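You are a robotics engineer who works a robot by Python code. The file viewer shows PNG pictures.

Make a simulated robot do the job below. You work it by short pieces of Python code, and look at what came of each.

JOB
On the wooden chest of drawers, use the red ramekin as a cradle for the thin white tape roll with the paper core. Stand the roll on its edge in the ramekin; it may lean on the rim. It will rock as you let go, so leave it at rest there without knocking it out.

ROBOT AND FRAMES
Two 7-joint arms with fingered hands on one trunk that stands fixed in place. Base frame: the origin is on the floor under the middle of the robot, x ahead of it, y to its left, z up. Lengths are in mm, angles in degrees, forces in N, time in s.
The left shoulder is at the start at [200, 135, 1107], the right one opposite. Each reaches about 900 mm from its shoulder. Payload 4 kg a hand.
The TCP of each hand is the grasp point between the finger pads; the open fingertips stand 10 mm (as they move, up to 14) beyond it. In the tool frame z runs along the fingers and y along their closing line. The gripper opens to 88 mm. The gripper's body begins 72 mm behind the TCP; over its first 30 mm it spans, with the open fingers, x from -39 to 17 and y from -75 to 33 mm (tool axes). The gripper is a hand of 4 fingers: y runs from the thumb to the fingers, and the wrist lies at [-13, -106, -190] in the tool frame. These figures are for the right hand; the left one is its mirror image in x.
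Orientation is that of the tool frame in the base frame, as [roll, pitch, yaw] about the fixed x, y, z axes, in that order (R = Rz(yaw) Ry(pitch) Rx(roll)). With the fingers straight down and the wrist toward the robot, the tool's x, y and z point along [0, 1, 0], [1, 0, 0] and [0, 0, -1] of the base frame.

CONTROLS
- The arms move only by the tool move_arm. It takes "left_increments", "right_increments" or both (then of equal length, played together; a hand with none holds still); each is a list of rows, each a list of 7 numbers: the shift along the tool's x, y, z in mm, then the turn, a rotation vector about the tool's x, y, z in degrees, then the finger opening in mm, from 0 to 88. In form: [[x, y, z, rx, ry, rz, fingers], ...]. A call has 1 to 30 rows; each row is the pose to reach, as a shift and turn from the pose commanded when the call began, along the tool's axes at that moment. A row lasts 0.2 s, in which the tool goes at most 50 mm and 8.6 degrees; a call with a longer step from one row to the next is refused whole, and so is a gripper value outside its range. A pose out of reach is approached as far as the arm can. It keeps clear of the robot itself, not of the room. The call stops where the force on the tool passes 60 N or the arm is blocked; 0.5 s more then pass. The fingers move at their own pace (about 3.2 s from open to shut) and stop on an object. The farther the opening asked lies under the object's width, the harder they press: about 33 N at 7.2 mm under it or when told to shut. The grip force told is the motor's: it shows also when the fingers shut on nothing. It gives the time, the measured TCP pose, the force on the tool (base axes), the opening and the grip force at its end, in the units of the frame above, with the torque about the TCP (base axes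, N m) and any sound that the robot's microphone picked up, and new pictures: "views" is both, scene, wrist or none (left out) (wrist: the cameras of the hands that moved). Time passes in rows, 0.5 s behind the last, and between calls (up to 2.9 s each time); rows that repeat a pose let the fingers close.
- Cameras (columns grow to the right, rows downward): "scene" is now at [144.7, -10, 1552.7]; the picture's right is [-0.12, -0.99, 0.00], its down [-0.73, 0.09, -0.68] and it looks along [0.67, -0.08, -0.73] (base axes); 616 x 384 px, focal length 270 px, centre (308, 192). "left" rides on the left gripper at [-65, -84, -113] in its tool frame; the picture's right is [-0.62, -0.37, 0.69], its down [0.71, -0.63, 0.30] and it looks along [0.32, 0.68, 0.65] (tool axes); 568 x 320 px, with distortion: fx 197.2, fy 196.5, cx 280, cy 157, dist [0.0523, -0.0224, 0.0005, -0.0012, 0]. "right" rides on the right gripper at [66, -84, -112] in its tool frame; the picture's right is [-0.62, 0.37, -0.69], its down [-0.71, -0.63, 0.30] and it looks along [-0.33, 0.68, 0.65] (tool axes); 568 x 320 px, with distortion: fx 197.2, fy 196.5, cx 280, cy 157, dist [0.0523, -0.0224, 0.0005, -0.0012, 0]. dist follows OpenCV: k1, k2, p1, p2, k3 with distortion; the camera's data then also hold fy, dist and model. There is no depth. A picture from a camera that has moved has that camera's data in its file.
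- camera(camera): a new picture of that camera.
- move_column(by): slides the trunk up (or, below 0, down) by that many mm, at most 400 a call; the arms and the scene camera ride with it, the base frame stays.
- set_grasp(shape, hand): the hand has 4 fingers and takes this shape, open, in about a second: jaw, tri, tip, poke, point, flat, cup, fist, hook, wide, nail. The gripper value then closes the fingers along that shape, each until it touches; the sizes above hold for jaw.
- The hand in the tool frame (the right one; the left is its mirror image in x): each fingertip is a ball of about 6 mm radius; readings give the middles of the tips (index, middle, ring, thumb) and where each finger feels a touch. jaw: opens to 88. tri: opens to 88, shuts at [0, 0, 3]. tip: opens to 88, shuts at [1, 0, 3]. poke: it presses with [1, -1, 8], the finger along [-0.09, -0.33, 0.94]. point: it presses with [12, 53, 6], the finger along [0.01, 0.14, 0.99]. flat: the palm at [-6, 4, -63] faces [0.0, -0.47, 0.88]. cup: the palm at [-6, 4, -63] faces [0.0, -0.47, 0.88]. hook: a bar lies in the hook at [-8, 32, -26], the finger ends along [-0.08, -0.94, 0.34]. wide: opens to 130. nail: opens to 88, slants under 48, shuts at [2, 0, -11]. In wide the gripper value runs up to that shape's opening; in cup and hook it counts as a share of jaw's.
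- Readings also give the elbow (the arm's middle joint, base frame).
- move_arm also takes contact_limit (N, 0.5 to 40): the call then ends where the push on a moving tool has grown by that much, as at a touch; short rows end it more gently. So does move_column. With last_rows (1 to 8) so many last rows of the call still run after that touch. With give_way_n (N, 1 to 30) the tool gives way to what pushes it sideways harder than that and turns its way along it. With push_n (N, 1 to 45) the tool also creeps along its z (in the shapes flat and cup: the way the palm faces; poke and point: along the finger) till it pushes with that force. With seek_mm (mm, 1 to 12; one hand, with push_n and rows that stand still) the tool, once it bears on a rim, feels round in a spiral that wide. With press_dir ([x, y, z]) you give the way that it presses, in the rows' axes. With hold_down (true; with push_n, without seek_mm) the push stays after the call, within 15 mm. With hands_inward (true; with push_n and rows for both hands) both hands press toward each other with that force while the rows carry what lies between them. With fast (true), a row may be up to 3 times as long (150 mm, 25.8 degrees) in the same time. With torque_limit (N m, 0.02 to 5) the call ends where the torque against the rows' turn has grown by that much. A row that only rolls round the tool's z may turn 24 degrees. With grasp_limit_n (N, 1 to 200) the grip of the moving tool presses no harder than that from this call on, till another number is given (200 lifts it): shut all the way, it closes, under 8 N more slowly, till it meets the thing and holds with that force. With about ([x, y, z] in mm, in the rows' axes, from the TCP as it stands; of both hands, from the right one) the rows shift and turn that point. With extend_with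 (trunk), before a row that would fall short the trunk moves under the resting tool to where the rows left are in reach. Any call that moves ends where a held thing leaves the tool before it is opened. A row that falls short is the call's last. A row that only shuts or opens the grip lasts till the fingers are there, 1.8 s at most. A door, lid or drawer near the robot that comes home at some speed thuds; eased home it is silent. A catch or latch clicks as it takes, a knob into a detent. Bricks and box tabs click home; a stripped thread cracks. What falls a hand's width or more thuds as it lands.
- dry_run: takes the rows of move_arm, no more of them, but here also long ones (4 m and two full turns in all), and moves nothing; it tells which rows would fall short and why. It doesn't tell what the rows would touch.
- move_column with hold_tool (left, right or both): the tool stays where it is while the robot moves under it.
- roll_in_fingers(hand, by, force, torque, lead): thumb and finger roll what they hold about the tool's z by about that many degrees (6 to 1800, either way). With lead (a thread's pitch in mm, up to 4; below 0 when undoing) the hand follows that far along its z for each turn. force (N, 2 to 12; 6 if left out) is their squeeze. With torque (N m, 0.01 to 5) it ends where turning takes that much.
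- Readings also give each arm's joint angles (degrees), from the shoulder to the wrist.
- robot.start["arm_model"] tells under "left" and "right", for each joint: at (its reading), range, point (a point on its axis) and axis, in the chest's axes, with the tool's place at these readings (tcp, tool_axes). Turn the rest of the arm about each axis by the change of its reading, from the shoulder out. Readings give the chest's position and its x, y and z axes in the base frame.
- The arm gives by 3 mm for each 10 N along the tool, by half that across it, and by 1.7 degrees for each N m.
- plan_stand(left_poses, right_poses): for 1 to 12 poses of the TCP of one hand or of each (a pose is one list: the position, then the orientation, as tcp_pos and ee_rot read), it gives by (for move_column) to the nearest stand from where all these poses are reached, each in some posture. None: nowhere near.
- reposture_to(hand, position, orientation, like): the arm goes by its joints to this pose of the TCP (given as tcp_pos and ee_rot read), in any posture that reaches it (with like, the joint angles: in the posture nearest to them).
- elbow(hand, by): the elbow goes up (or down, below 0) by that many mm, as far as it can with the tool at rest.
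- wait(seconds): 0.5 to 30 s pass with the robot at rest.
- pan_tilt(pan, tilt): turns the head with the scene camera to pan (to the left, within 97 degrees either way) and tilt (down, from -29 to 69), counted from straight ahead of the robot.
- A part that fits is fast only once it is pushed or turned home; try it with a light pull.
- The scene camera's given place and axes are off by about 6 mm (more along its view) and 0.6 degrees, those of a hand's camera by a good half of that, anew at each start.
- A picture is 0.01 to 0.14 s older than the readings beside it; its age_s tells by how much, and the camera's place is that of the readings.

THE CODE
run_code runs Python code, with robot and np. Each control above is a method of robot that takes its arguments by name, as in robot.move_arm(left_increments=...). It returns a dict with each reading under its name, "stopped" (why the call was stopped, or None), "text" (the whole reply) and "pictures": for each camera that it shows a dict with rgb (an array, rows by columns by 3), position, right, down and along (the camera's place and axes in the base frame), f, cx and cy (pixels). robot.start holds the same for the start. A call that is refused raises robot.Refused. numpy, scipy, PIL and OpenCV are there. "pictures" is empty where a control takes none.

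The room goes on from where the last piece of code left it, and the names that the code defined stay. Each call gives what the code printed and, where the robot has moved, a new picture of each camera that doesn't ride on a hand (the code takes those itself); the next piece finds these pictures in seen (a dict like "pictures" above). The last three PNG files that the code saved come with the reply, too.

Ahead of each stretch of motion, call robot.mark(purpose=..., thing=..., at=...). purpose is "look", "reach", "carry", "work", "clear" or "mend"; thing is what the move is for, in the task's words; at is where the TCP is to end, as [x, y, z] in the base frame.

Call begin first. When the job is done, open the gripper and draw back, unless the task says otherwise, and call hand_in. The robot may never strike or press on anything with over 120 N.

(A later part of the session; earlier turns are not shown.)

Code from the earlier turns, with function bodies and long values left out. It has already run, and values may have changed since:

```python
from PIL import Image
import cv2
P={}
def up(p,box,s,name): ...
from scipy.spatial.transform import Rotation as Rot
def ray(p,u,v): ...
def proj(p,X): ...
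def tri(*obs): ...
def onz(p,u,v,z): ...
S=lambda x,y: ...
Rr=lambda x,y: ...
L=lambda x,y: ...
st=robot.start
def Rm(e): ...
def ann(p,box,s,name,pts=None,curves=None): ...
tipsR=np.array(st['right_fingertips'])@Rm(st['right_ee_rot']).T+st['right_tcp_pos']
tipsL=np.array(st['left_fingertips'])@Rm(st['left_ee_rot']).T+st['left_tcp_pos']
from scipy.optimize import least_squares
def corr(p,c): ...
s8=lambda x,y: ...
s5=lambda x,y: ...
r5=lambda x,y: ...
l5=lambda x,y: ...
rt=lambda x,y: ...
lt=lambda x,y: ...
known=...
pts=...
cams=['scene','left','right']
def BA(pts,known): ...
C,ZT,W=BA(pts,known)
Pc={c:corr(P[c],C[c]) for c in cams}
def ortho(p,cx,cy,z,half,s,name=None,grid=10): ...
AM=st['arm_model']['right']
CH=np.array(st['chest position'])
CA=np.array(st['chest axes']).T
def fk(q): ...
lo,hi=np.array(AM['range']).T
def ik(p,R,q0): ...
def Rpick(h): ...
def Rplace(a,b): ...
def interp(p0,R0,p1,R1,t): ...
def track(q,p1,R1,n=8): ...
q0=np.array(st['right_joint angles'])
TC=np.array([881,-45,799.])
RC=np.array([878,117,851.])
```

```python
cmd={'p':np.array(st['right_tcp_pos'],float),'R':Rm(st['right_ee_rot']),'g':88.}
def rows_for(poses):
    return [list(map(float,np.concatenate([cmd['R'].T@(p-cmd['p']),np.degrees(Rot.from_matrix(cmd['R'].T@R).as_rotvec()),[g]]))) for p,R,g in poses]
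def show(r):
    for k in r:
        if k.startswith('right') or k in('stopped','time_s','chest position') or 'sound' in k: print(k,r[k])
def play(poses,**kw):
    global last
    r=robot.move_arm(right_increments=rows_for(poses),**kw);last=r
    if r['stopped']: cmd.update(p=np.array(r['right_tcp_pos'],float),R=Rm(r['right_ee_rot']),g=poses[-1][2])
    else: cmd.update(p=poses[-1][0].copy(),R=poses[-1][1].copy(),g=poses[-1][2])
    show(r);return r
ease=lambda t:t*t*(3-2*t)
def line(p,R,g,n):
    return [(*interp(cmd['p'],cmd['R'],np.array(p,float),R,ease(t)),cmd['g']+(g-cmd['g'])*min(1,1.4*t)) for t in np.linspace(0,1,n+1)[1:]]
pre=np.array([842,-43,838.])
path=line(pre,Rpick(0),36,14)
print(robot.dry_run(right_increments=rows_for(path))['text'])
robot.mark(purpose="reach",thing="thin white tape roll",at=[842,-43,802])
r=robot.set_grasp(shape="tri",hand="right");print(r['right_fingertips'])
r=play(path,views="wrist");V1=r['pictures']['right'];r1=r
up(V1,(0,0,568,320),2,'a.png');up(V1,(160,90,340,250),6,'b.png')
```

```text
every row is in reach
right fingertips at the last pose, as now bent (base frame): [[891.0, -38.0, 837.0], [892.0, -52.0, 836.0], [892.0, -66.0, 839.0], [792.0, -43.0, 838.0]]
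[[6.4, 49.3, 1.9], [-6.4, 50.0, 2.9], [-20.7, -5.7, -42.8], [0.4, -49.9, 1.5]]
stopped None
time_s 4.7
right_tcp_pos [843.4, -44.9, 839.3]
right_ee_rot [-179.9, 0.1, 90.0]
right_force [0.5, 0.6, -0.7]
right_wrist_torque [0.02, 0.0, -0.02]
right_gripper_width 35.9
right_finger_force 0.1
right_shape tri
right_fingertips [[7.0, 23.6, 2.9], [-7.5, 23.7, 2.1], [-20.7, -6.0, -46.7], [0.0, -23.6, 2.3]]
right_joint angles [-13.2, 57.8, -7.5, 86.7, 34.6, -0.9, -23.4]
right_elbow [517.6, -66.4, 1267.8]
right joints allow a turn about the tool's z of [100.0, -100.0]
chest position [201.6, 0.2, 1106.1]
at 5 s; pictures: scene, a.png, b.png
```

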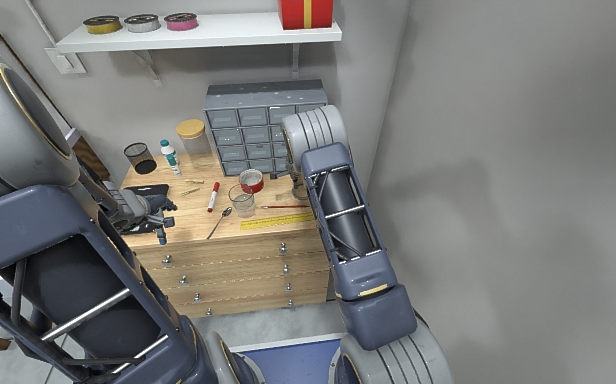

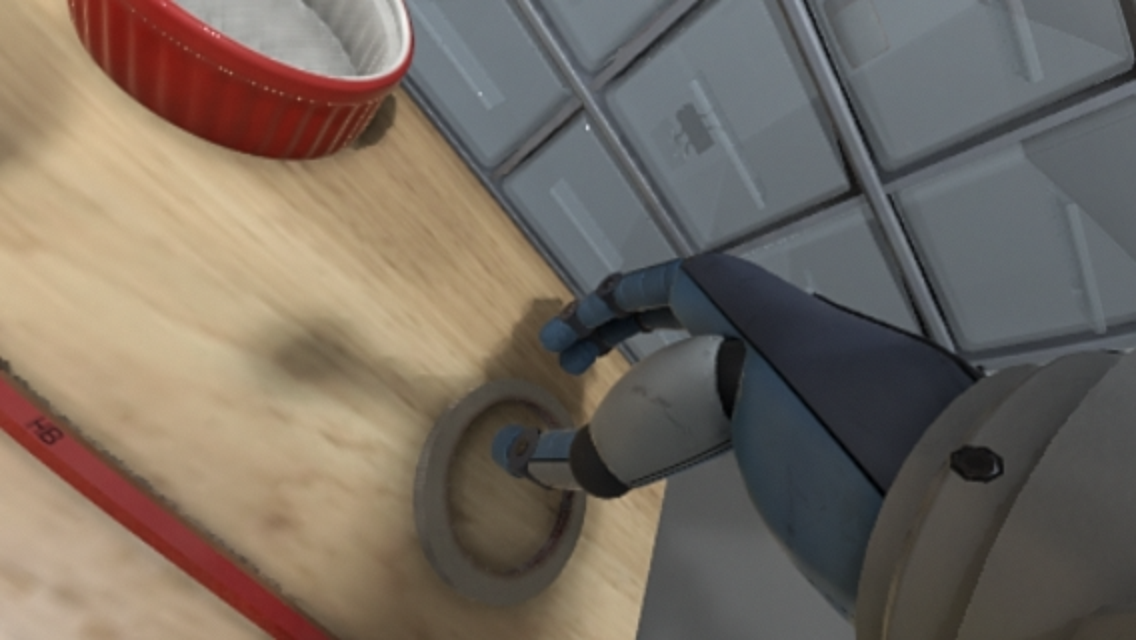

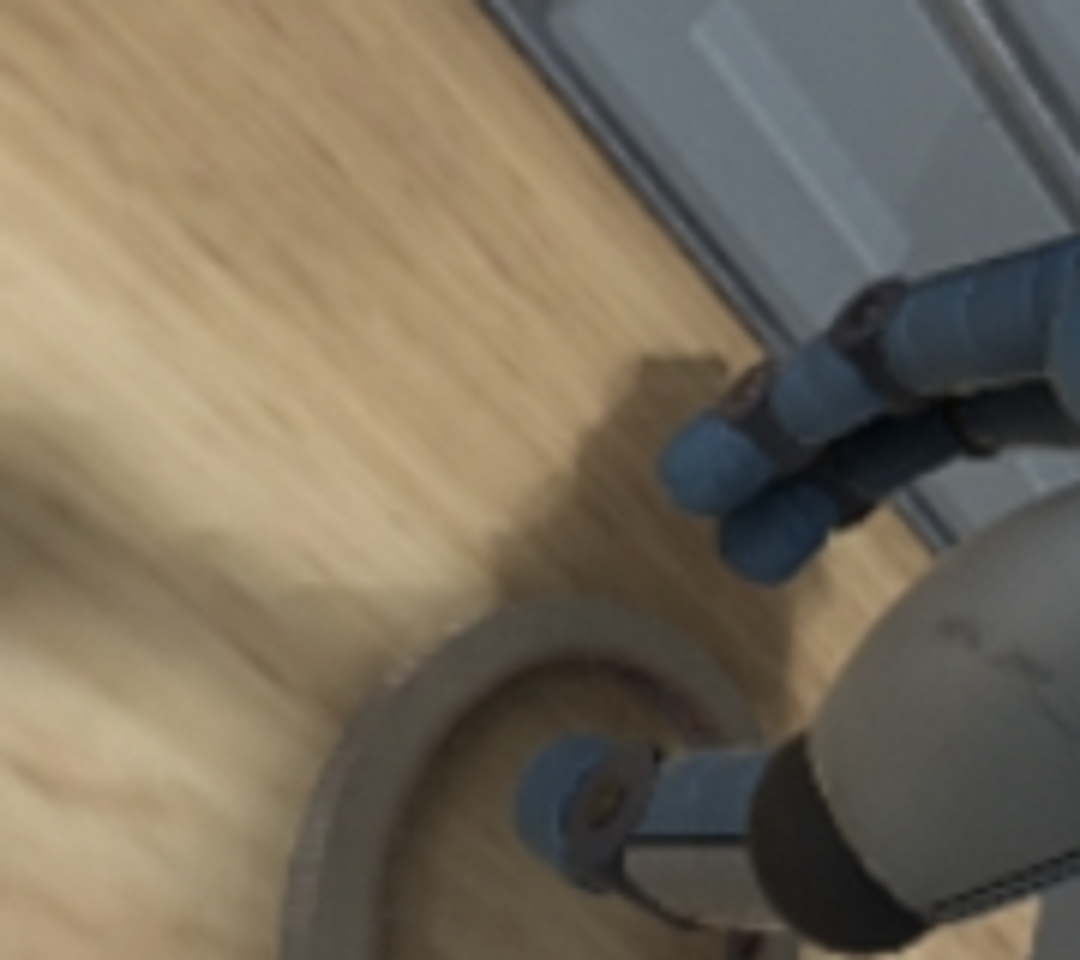

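```python
def snap(c,n=4):
    rs=[robot.camera(camera=c) for _ in range(n)];p=dict(rs[-1]['pictures'][c])
    p['rgb']=np.mean([q['pictures'][c]['rgb'] for q in rs],0).round().astype(np.uint8);return p,rs[-1]
V1,r1=snap('right');print(r1['text']);print(V1['position'])
V1c=corr(V1,C['right'])
def gam(p,k=1.7): q=dict(p);q['rgb']=np.clip(p['rgb']*k,0,255).astype(np.uint8);return q
ortho(gam(V1c),880,-45,800,60,8,'a.png')
up(gam(V1),(195,180,305,310),8,'b.png')
def circ(c,r,R=np.eye(3)):
    t=np.linspace(0,2*np.pi,90);return np.array(c)+np.stack([r*np.cos(t),r*np.sin(t),0*t],1)@R.T
ann(V1c,(0,0,330,320),3,'c.png',curves=[circ([878,117,841],44),circ([878,117,793],41),np.linspace(W['cabL'],W['cabR'],20),np.linspace(W['eraser'],W['ptip'],20)[7:]])
```

```text
taken
[758.4  19.7 951. ]
at 5 s; pictures: a.png, b.png, c.png
```

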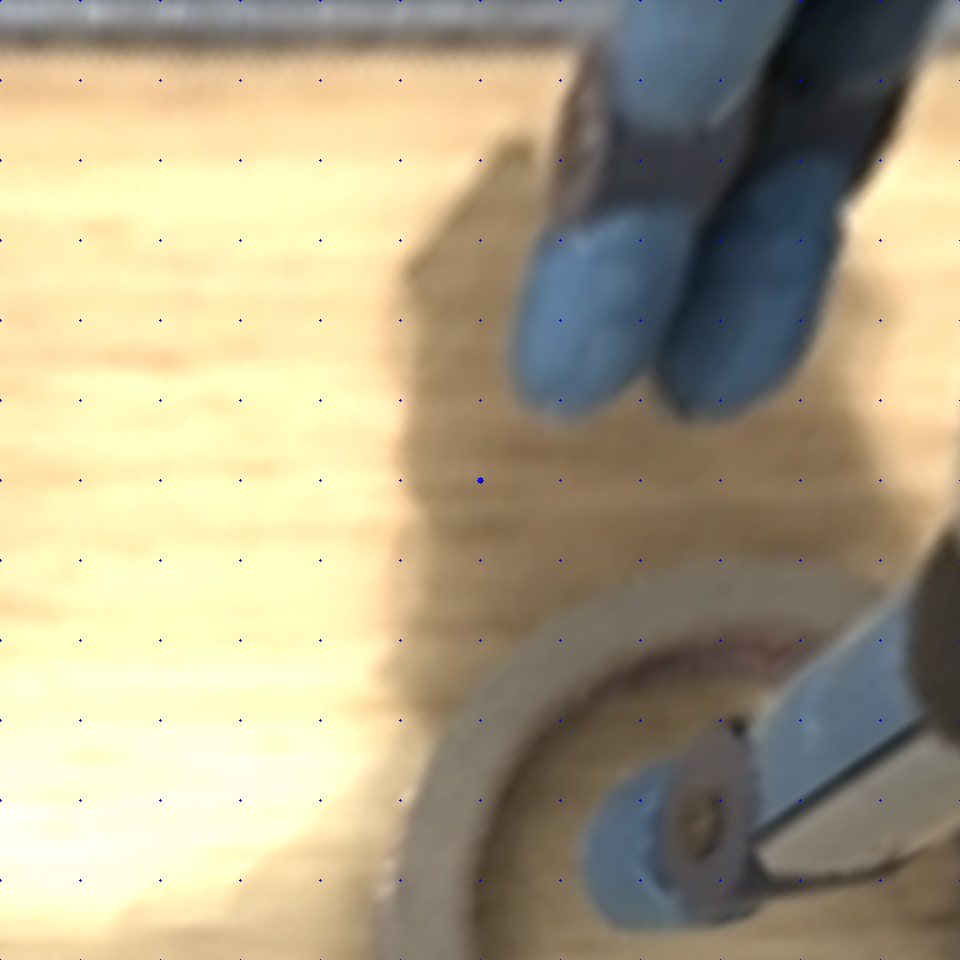

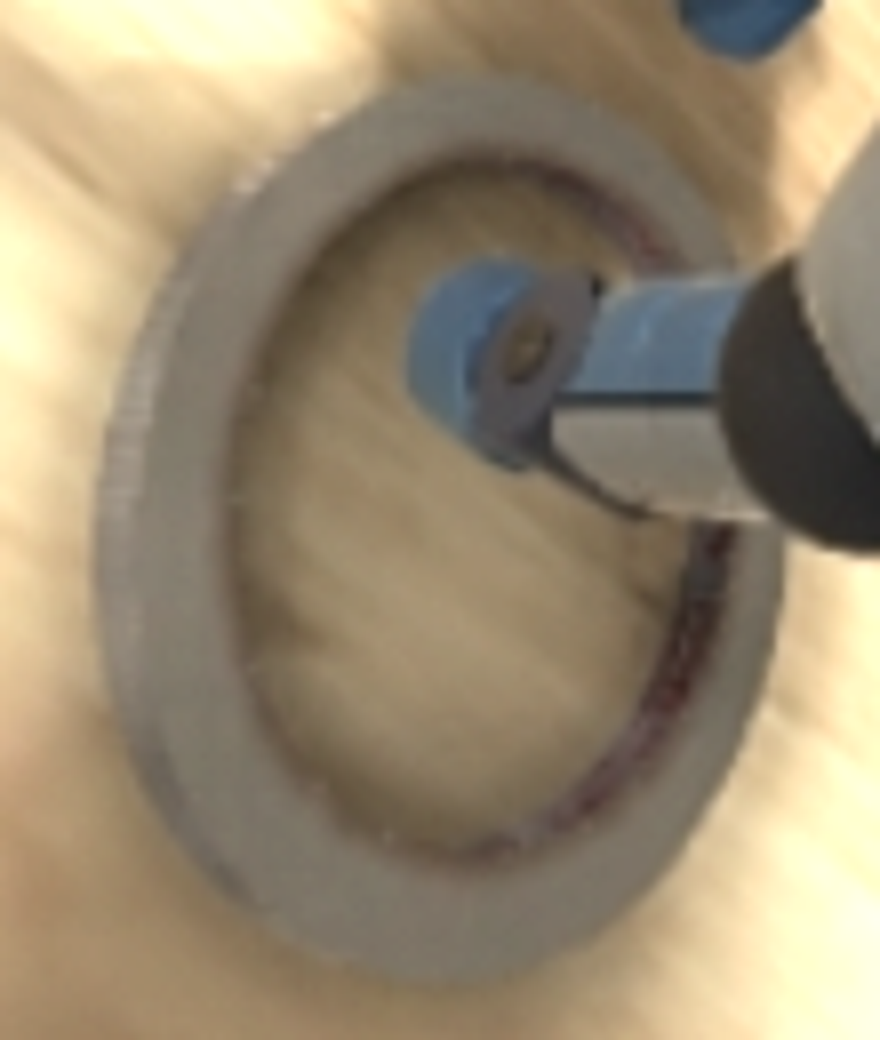

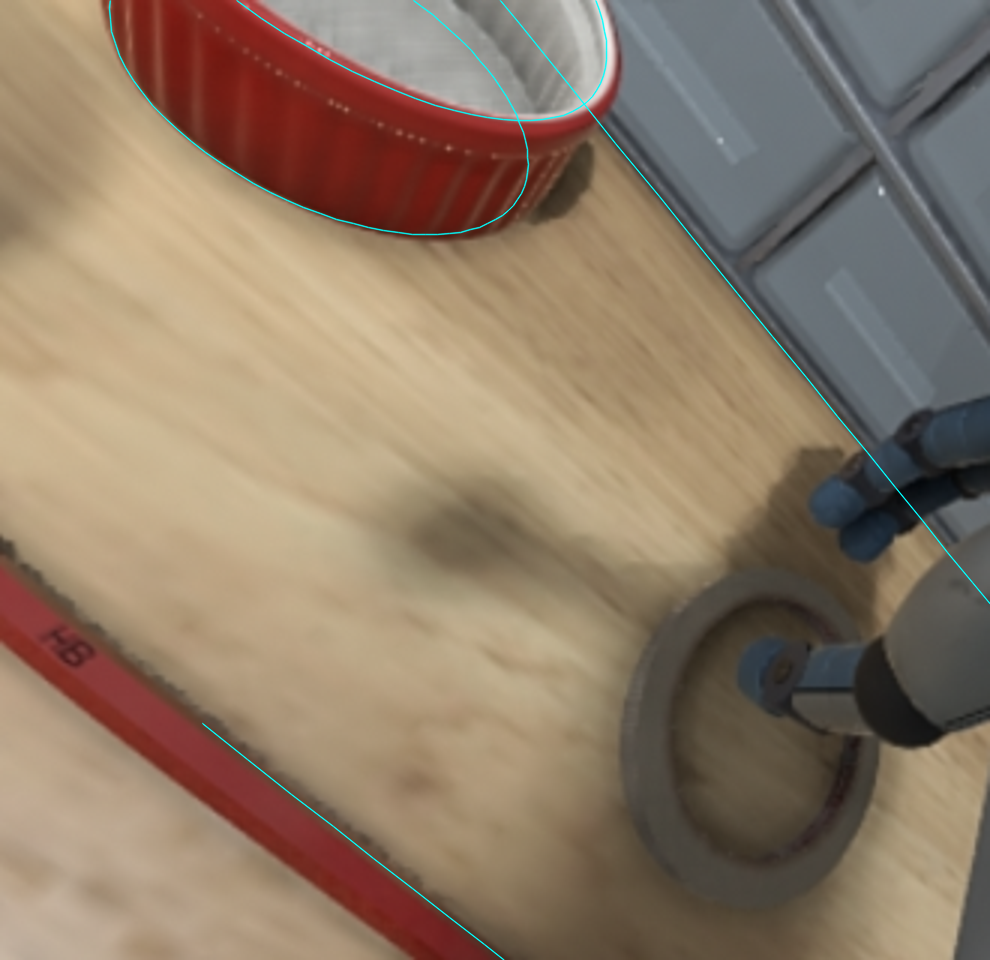

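```python
S1,_=snap('scene');L1,_=snap('left')
S1c=corr(S1,C['scene']);L1c=corr(L1,C['left'])
Image.fromarray(np.hstack([ortho(p,830,20,797,170,1.5,grid=50) for p in [Pc['right'],S1c,V1c]])).save('a.png')
ortho(gam(V1c),828,-74,800,60,8,'b.png')
Image.fromarray(np.hstack([ortho(p,830,20,797,170,1.5,grid=50) for p in [Pc['left'],L1c]])).save('c.png')
```

```text
at 5 s; pictures: a.png, b.png, c.png
```

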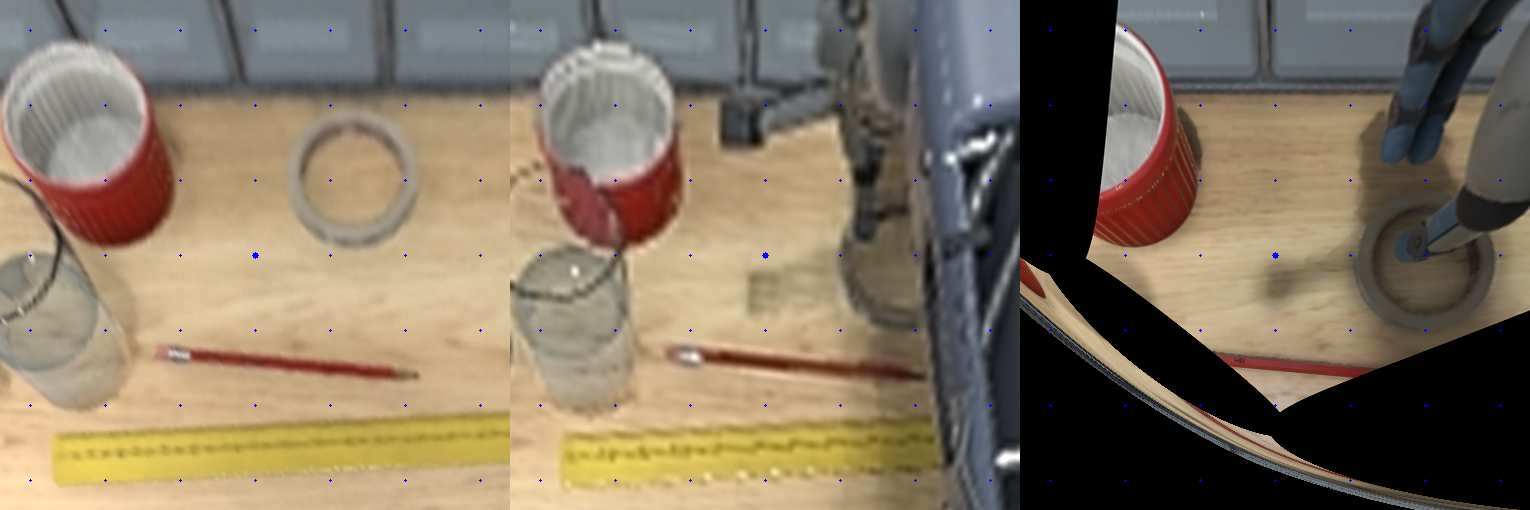

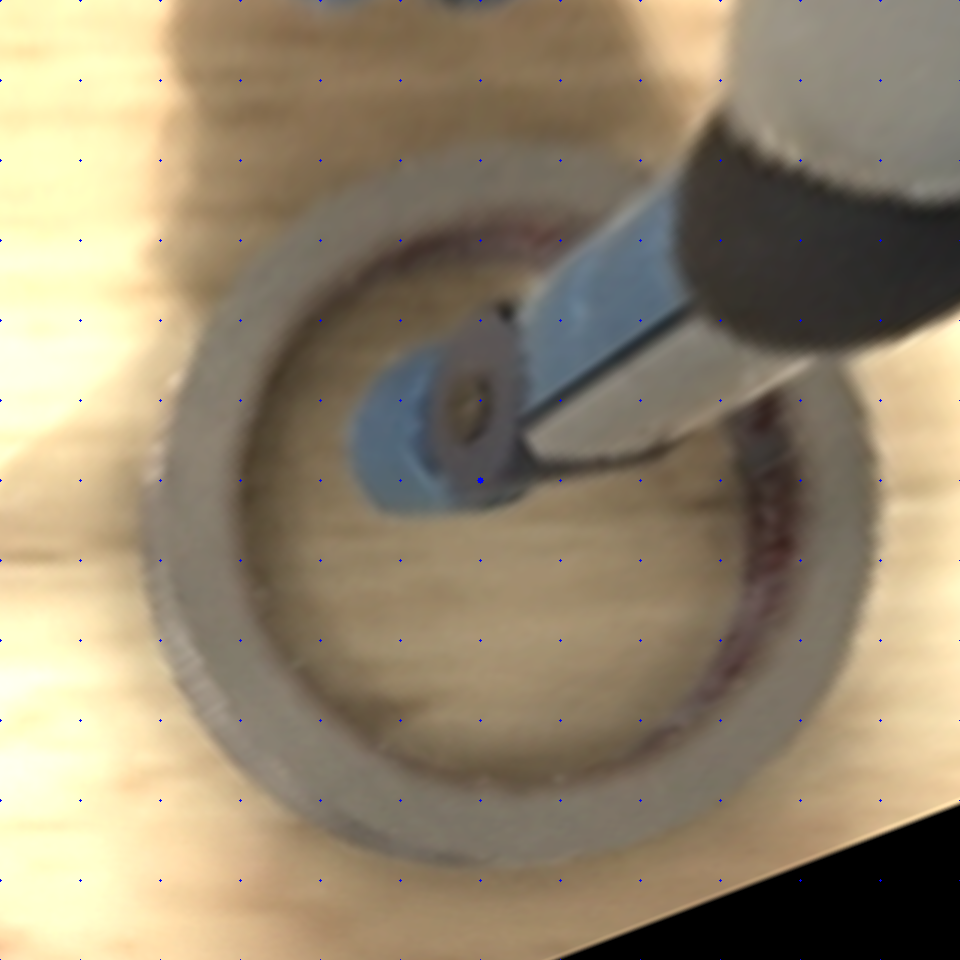

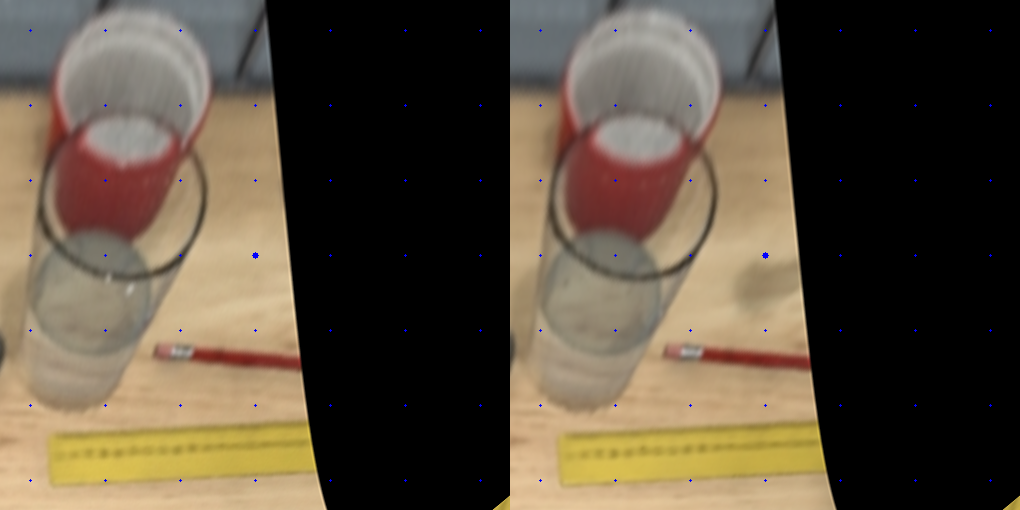

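```python
TC=np.array([824.5,-78,802.]);Rp=Rpick(-20)
G=TC-39.5*Rp[:,1];print(G)
robot.mark(purpose="reach",thing="thin white tape roll",at=[float(G[0]),float(G[1]),802.5])
r=play(line([G[0],G[1],822],Rp,25,8))
V2,r2=snap('right');V2c=corr(V2,C['right'])
def tips(r): return np.array(r['right_fingertips'])@Rm(r['right_ee_rot']).T+r['right_tcp_pos']
print(tips(r).round(1))
ortho(gam(V2c),824.5,-78,802,60,8,'a.png')
ann(gam(V2c,1.4),(120,90,340,300),5,'b.png',pts=list(tips(r)[[0,1,3]])+[[t[0],t[1],802] for t in tips(r)[[0,1,3]]],curves=[circ(TC,43.5),circ(TC,35.3),circ(TC-[0,0,8.5],35.3)])
```

```text
[787.38214148 -64.49020434 802.        ]
stopped None
time_s 6.8
right_tcp_pos [787.3, -65.2, 823.0]
right_ee_rot [179.9, -0.2, 70.2]
right_force [0.4, 0.3, 0.0]
right_wrist_torque [-0.02, 0.0, 0.0]
right_gripper_width 26.5
right_finger_force 0.1
right_shape tri
right_fingertips [[7.1, 18.2, 3.0], [-7.5, 18.0, 3.1], [-21.3, -6.2, -45.8], [0.2, -19.8, 2.2]]
right_joint angles [-25.4, 56.8, -19.9, 99.1, 49.5, -7.1, -12.1]
right_elbow [493.7, -11.1, 1275.5]
right joints allow a turn about the tool's z of [120.0, -160.0]
chest position [201.5, 0.2, 1106.2]
[[806.8 -64.7 820.1]
 [801.7 -78.3 819.9]
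 [774.1 -83.3 868.7]
 [768.7 -58.3 820.8]]
at 7 s; pictures: scene, a.png, b.png
```

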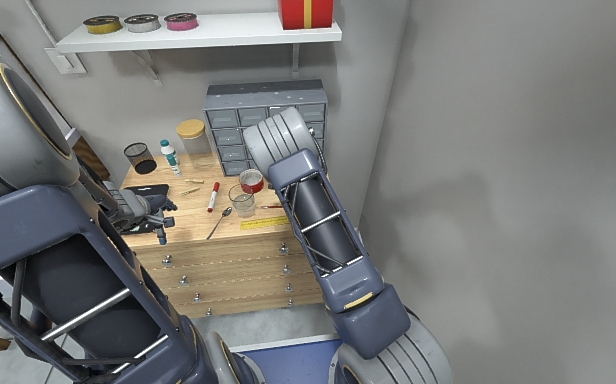

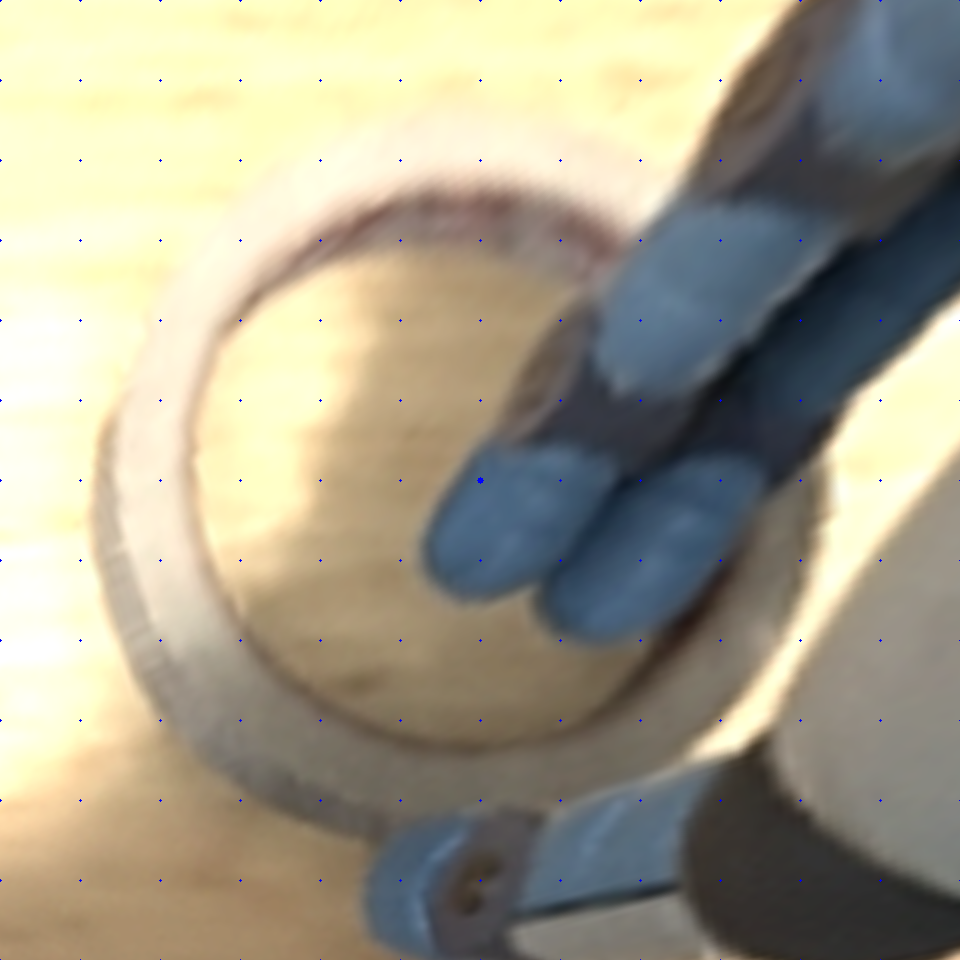

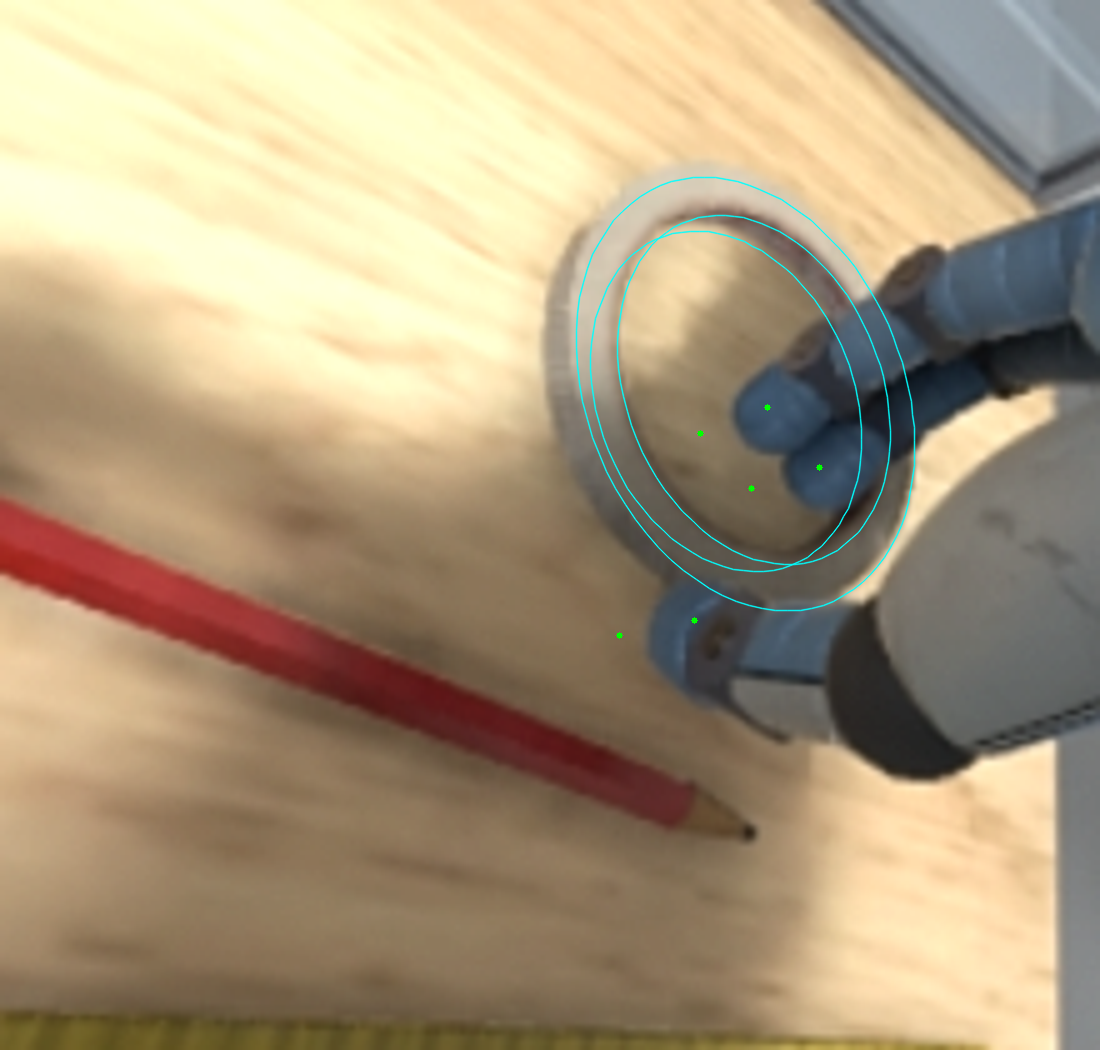

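```python
G2=G+[2,1.5,0]
path=[(np.array([G2[0],G2[1],z]),Rp,25) for z in [818,814,810,807.5,805.5,804,803,802,801,800,799,798]]
r=play(path,contact_limit=3)
print(r['text']);print(tips(r).round(1))
V3,r3=snap('right');V3c=corr(V3,C['right'])
up(gam(V3,1.3),(180,100,340,260),6,'a.png')
```

```text
stopped stopped in row 6 (right hand): the force on the tool changed by as much as was asked; the commanded pose now lies on the row's line, as far along as the tool got
time_s 8.4
right_tcp_pos [790.7, -64.0, 809.1]
right_ee_rot [180.0, -0.2, 70.2]
right_force [-0.1, -0.3, -0.1]
right_wrist_torque [-0.02, -0.01, -0.01]
right_gripper_width 21.7
right_finger_force 10.0
right_shape tri
right_fingertips [[5.8, 13.9, 2.0], [-6.8, 13.4, 1.1], [-20.3, -6.2, -48.8], [0.3, -8.4, 0.2]]
right_touch [[6.4, 7.9, 1.8], [-8.8, 9.2, 1.1], None, [1.1, -2.6, 0.6]]
right_joint angles [-24.8, 58.8, -19.1, 97.6, 49.3, -7.7, -11.7]
right_elbow [501.0, -9.6, 1264.7]
right joints allow a turn about the tool's z of [110.0, -150.0]
chest position [201.5, 0.2, 1106.1]
time_s: 8.4
left_tcp_pos: [568.7, 287.1, 1006.0]
left_ee_rot: [-179.9, 0.0, 90.0]
left_force: [-0.5, -0.3, -0.4]
left_wrist_torque: [0.01, 0.0, 0.01]
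left_gripper_width: 87.4
left_finger_force: 0.0
left_shape: jaw
left_fingertips: [[-4.9, 48.4, 2.5], [9.1, 49.6, 3.5], [22.3, 49.1, 0.4], [0.0, -50.7, 1.4]]
left_joint angles: [28.5, 12.4, -3.8, 136.5, 94.3, 19.5, -120.8]
left_elbow: [300.0, 191.1, 1450.7]
right_tcp_pos: [790.7, -64.0, 809.1]
right_ee_rot: [180.0, -0.2, 70.2]
right_force: [-0.1, -0.3, -0.1]
right_wrist_torque: [-0.02, -0.01, -0.01]
right_gripper_width: 21.7
right_finger_force: 10.0
right_shape: tri
right_fingertips: [[5.8, 13.9, 2.0], [-6.8, 13.4, 1.1], [-20.3, -6.2, -48.8], [0.3, -8.4, 0.2]]
right_touch: [[6.4, 7.9, 1.8], [-8.8, 9.2, 1.1], -, [1.1, -2.6, 0.6]]
right_joint angles: [-24.8, 58.8, -19.1, 97.6, 49.3, -7.7, -11.7]
right_elbow: [501.0, -9.6, 1264.7]
right joints allow a turn about the tool's z of: [110.0, -150.0]
trunk travel left (down, up): [-562.0, 208.0]
chest position: [201.5, 0.2, 1106.1]
chest axes: [[1.0, 0.0, -0.0015], [0.0, 1.0, -0.0003], [0.0015, 0.0003, 1.0]]
head pan, tilt: [-6.9, 47.2]
stopped in row 6 (right hand): the force on the tool changed by as much as was asked; the commanded pose now lies on the row's line, as far along as the tool got
[[805.7 -63.2 807.1]
 [801.  -74.9 808. ]
 [777.9 -81.2 857.8]
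 [782.9 -60.9 808.9]]
at 8 s; pictures: scene, a.png
```

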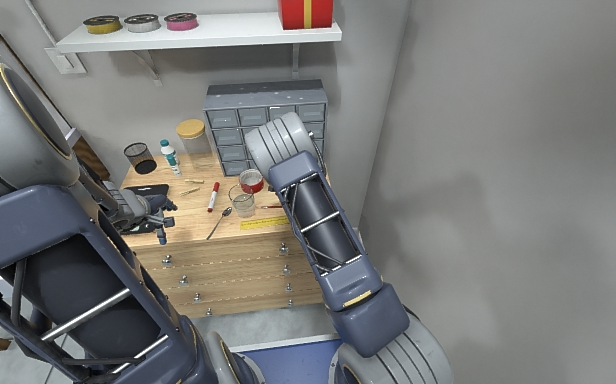

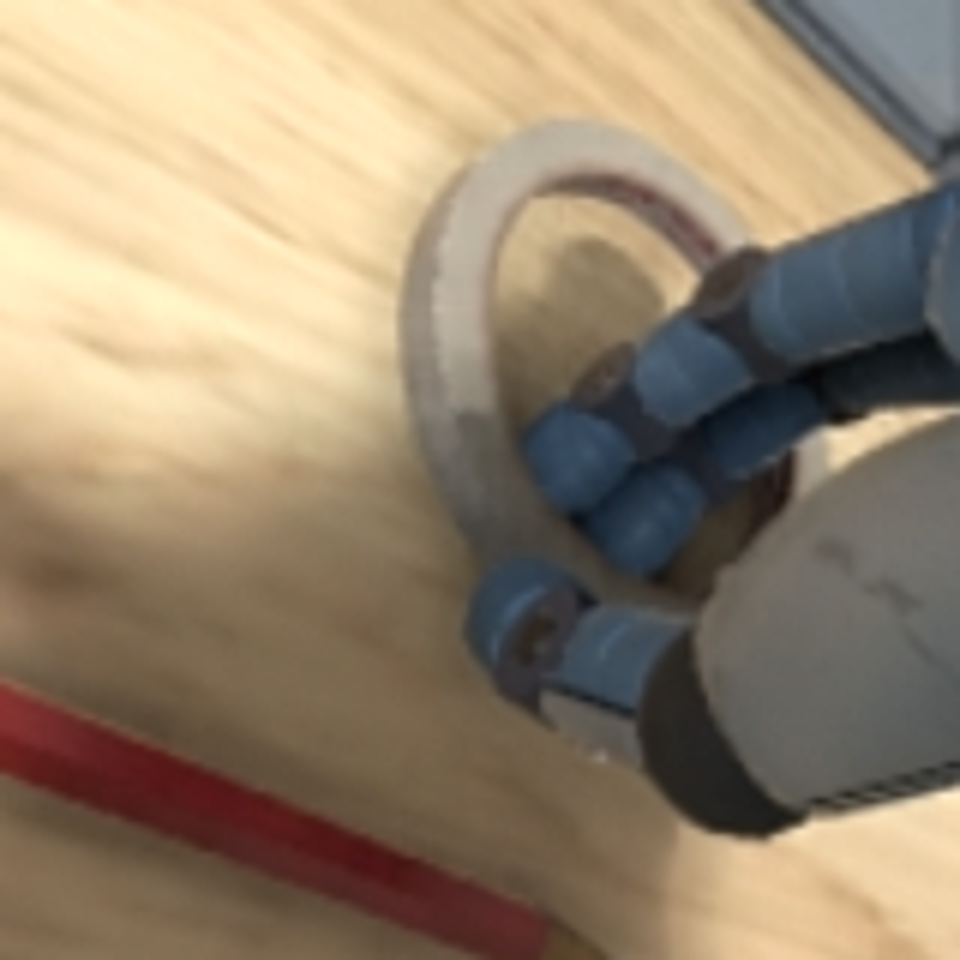

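```python
up(gam(V3,1.5),(235,110,335,220),10,'a.png')
up(gam(V2,1.2),(220,115,320,225),10,'b.png')
up(V3,(0,0,568,320),2,'c.png')
r3=r
```

```text
at 8 s; pictures: a.png, b.png, c.png
```

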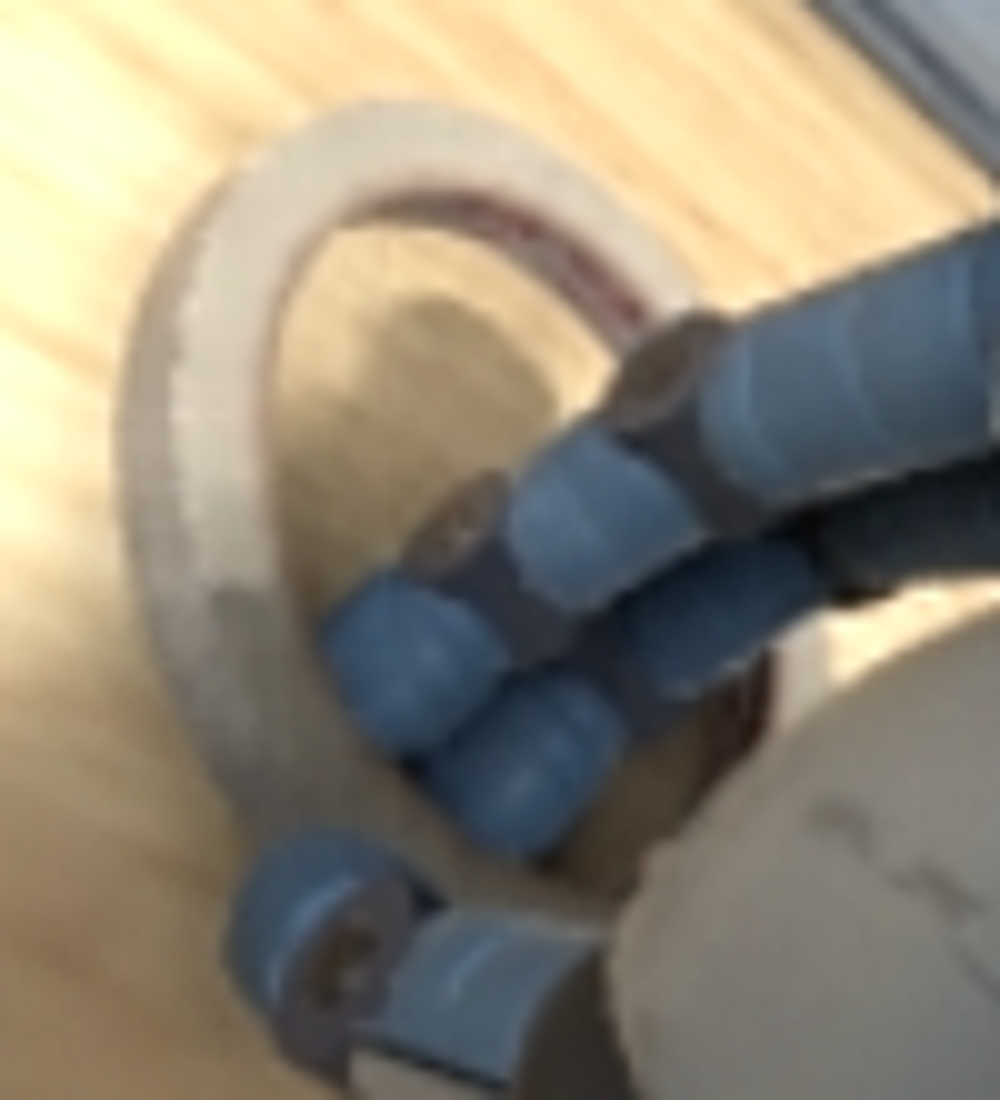

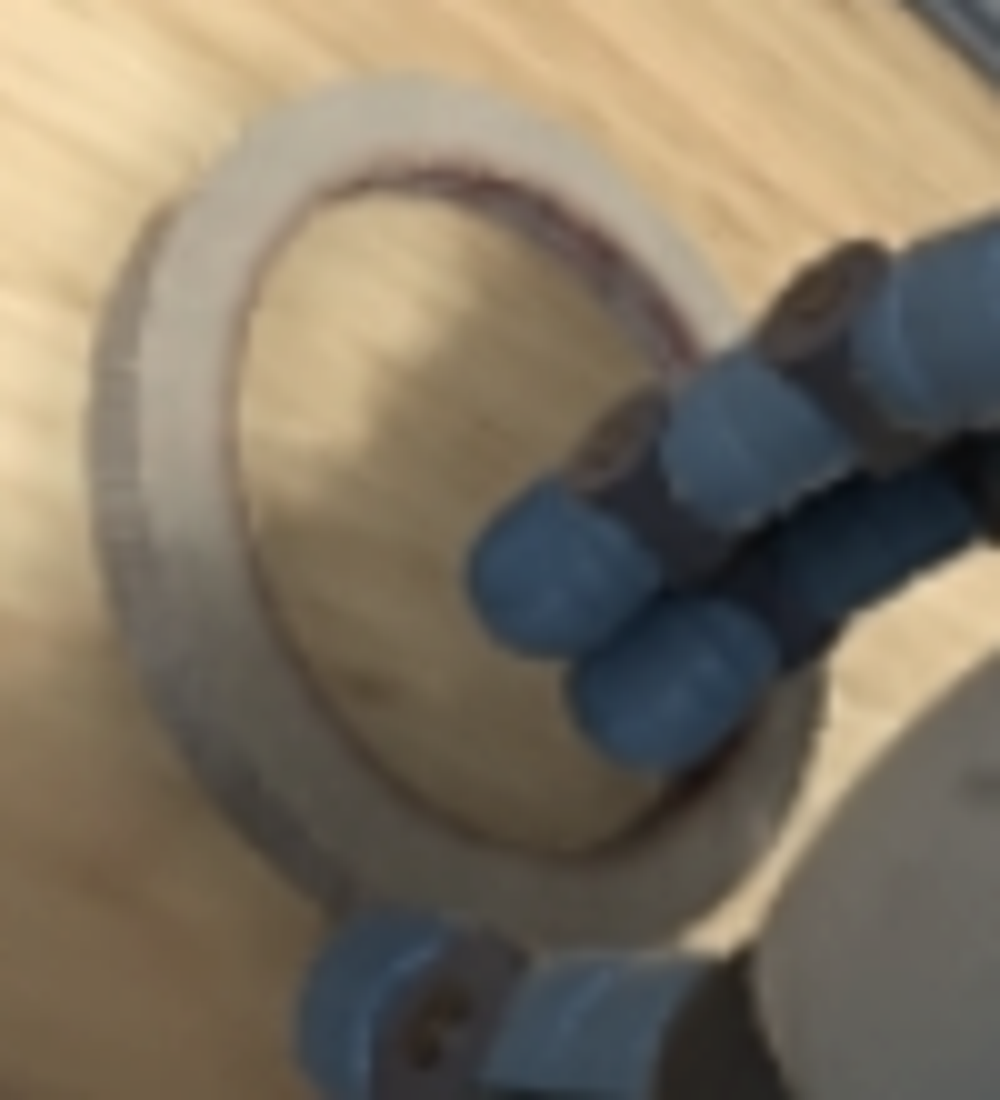

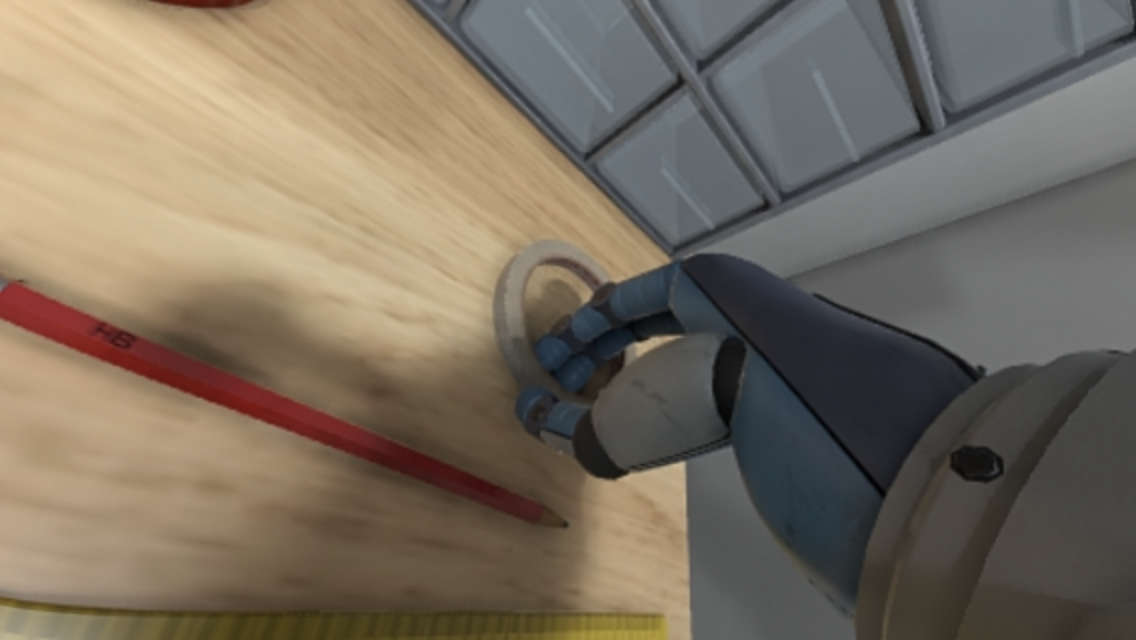

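```python
def px(l,x0,y0,s): return np.array(l,float)/s+[x0-.5,y0-.5]
E1=dict(it=px([(225,500),(245,350),(310,240),(400,165),(490,147),(580,175),(660,245),(735,550),(720,670),(640,800),(540,860),(450,872),(350,835),(270,750),(232,630)],195,180,8),
 ot=px([(480,72),(590,100),(680,175),(785,580),(760,730),(680,870),(560,960),(440,988),(140,500),(165,370)],195,180,8),
 ob=px([(92,550),(110,400),(110,700),(170,830),(235,903)],195,180,8),ib=px([(688,540),(672,650),(620,750),(540,825)],195,180,8))
E2=dict(it=px([(235,440),(250,300),(310,205),(420,163),(530,190),(620,265),(690,350),(255,570),(320,715),(420,810),(570,858),(670,828),(740,750)],220,115,10),
 ot=px([(138,420),(150,280),(260,120),(400,72),(540,115),(650,210),(730,315),(828,700),(800,830),(720,920)],220,115,10),
 ob=px([(86,450),(100,320),(105,600),(160,740),(250,850),(310,900)],220,115,10),ib=px([(420,198),(510,235),(590,300),(645,370)],220,115,10))
E3=dict(it=px([(270,430),(285,300),(340,220),(440,190),(540,220),(630,295),(280,550),(310,640),(775,690),(755,760),(520,868)],235,110,10),
 ot=px([(172,400),(185,280),(290,135),(400,98),(520,135),(610,205),(690,295),(828,660),(185,520)],235,110,10),
 ob=px([(114,450),(135,310),(130,590),(175,720),(230,815)],235,110,10),ib=px([(420,225),(510,255),(580,315),(615,360),(700,760)],235,110,10))
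def ringres(p,E,c,n,ro,ri,w):
    r=[]
    for k,l in E.items():
        cc=c+n*w/2*(1 if k[1]=='t' else -1);rad=ri if k[0]=='i' else ro
        for u,v in l:
            o,d=ray(p,u,v);X=o+d*((cc-o)@n)/(d@n);r.append(np.linalg.norm(X-cc)-rad)
    return r
def nn(a,b): n=np.array([a,b,1.]);return n/np.linalg.norm(n)
ez=np.array([0,0,1.])
f=lambda x:np.array(ringres(V1c,E1,x[:3],ez,*x[3:6])+ringres(V2c,E2,x[:3],ez,*x[3:6])+ringres(V3c,E3,x[6:9],nn(*x[9:11]),*x[3:6]))
s=least_squares(f,[825,-77,800,43,35,8,830,-77,805,0,0]);x=s.x;print(x.round(2),s.fun.std())
R3=Rm(r3['right_ee_rot']);print('in tool',R3.T@(x[6:9]-r3['right_tcp_pos']),R3.T@nn(*x[9:11]))
RING=x[3:6]
print('pencil tip',tri((V2c,120+755/5-.5,90+833/5-.5),(Pc['right'],30+818/5-.5,706/5-.5)))
print('cabR',tri((V3c,672/2-.5,258/2-.5),(Pc['right'],30+1123/5-.5,630/5-.5)))
```

```text
[ 8.2296e+02 -7.5490e+01  8.0107e+02  4.3740e+01  3.4630e+01  7.5400e+00
  8.2855e+02 -8.0550e+01  8.0038e+02  2.0000e-02 -0.0000e+00] 0.7683261276684334
in tool [-2.78400671 41.21433271  8.71270635] [ 0.00681932  0.01749962 -0.99982361]
pencil tip (array([746.3, -89.8, 803.6]), [0.9, 0.9])
cabR (array([ 935.4, -168.3,  798.6]), [0.8, 0.8])
at 8 s; pictures: none, as the robot has not moved
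```

```python
cmd['R']=Rp.copy()
r=play([(cmd['p'],cmd['R'],0)],grasp_limit_n=12);r4=r
V4,_=snap('right');V4c=corr(V4,C['right'])
up(gam(V4,1.5),(235,110,335,220),10,'a.png')
```

```text
stopped None
time_s 9.1
right_tcp_pos [789.9, -63.6, 809.6]
right_ee_rot [179.9, -0.2, 70.2]
right_force [0.1, -1.4, -0.1]
right_mean force [0.17, 0.12, 0.64]
right_wrist_torque [-0.01, -0.01, 0.0]
right_gripper_width 14.1
right_finger_force 12.1
right_shape tri
right_fingertips [[7.0, 11.4, 1.5], [-7.1, 11.2, 2.2], [-21.2, -5.5, -54.4], [0.3, -8.4, 0.2]]
right_touch [[6.6, 6.4, 1.1], [-7.6, 6.7, 1.4], None, [1.6, -4.2, 2.2]]
right_joint angles [-24.8, 58.8, -19.2, 97.6, 49.3, -7.7, -11.7]
right_elbow [500.6, -10.5, 1264.9]
right joints allow a turn about the tool's z of [110.0, -150.0]
chest position [201.5, 0.2, 1106.2]
at 9 s; pictures: scene, a.png
```

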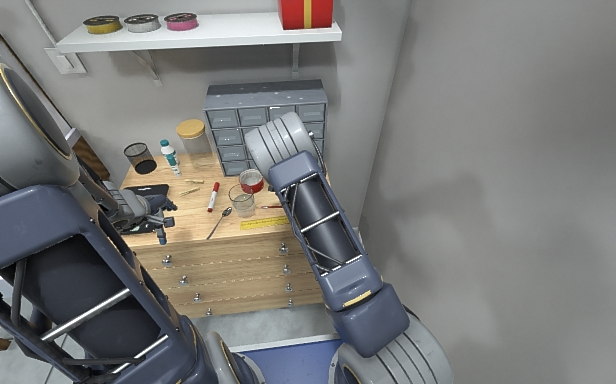

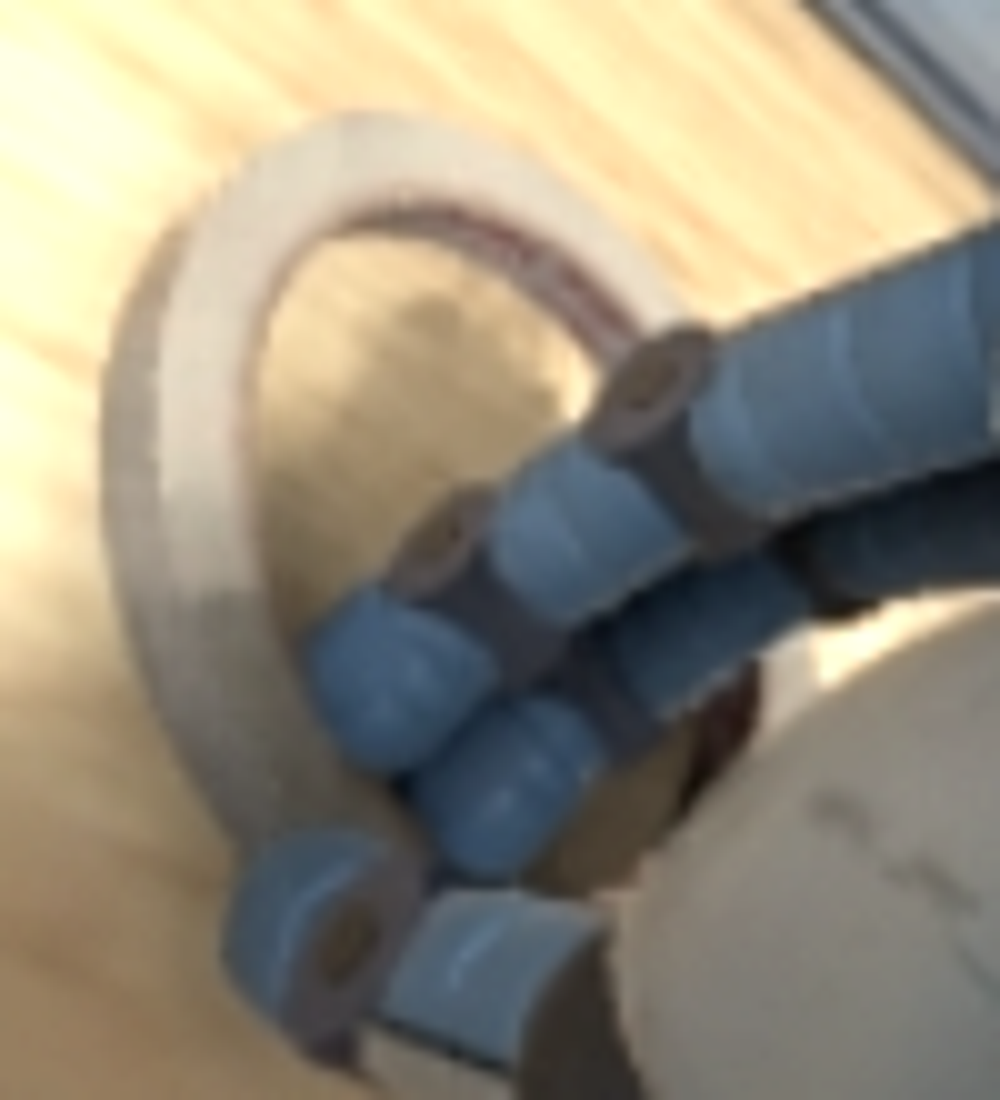

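```python
robot.mark(purpose="carry",thing="thin white tape roll",at=[862,120,895])
p0=cmd['p'].copy()
r=play([(p0+[0,0,d],Rp,0) for d in [2,6,12,19,25]]);r5=r
V5,_=snap('right');V5c=corr(V5,C['right'])
up(gam(V5,1.5),(235,110,335,220),10,'a.png');up(V5,(0,0,568,320),2,'b.png')
```

```text
stopped None
time_s 10.6
right_tcp_pos [789.3, -63.6, 834.5]
right_ee_rot [180.0, -0.2, 70.2]
right_force [0.5, 0.0, 0.8]
right_wrist_torque [0.01, 0.02, 0.02]
right_gripper_width 9.4
right_finger_force 12.0
right_shape tri
right_fingertips [[6.0, 5.3, 1.0], [-6.8, 8.9, 1.4], [-20.5, -2.9, -55.3], [1.2, -4.9, -0.1]]
right_touch [[8.9, 5.1, 6.4], [-9.3, 5.7, 4.8], None, [-4.2, -4.9, 7.0]]
right_joint angles [-27.4, 56.1, -22.6, 99.0, 50.3, -4.7, -12.0]
right_elbow [486.5, -0.7, 1277.3]
right joints allow a turn about the tool's z of [120.0, -160.0]
chest position [201.5, 0.2, 1106.1]
at 11 s; pictures: scene, a.png, b.png
```

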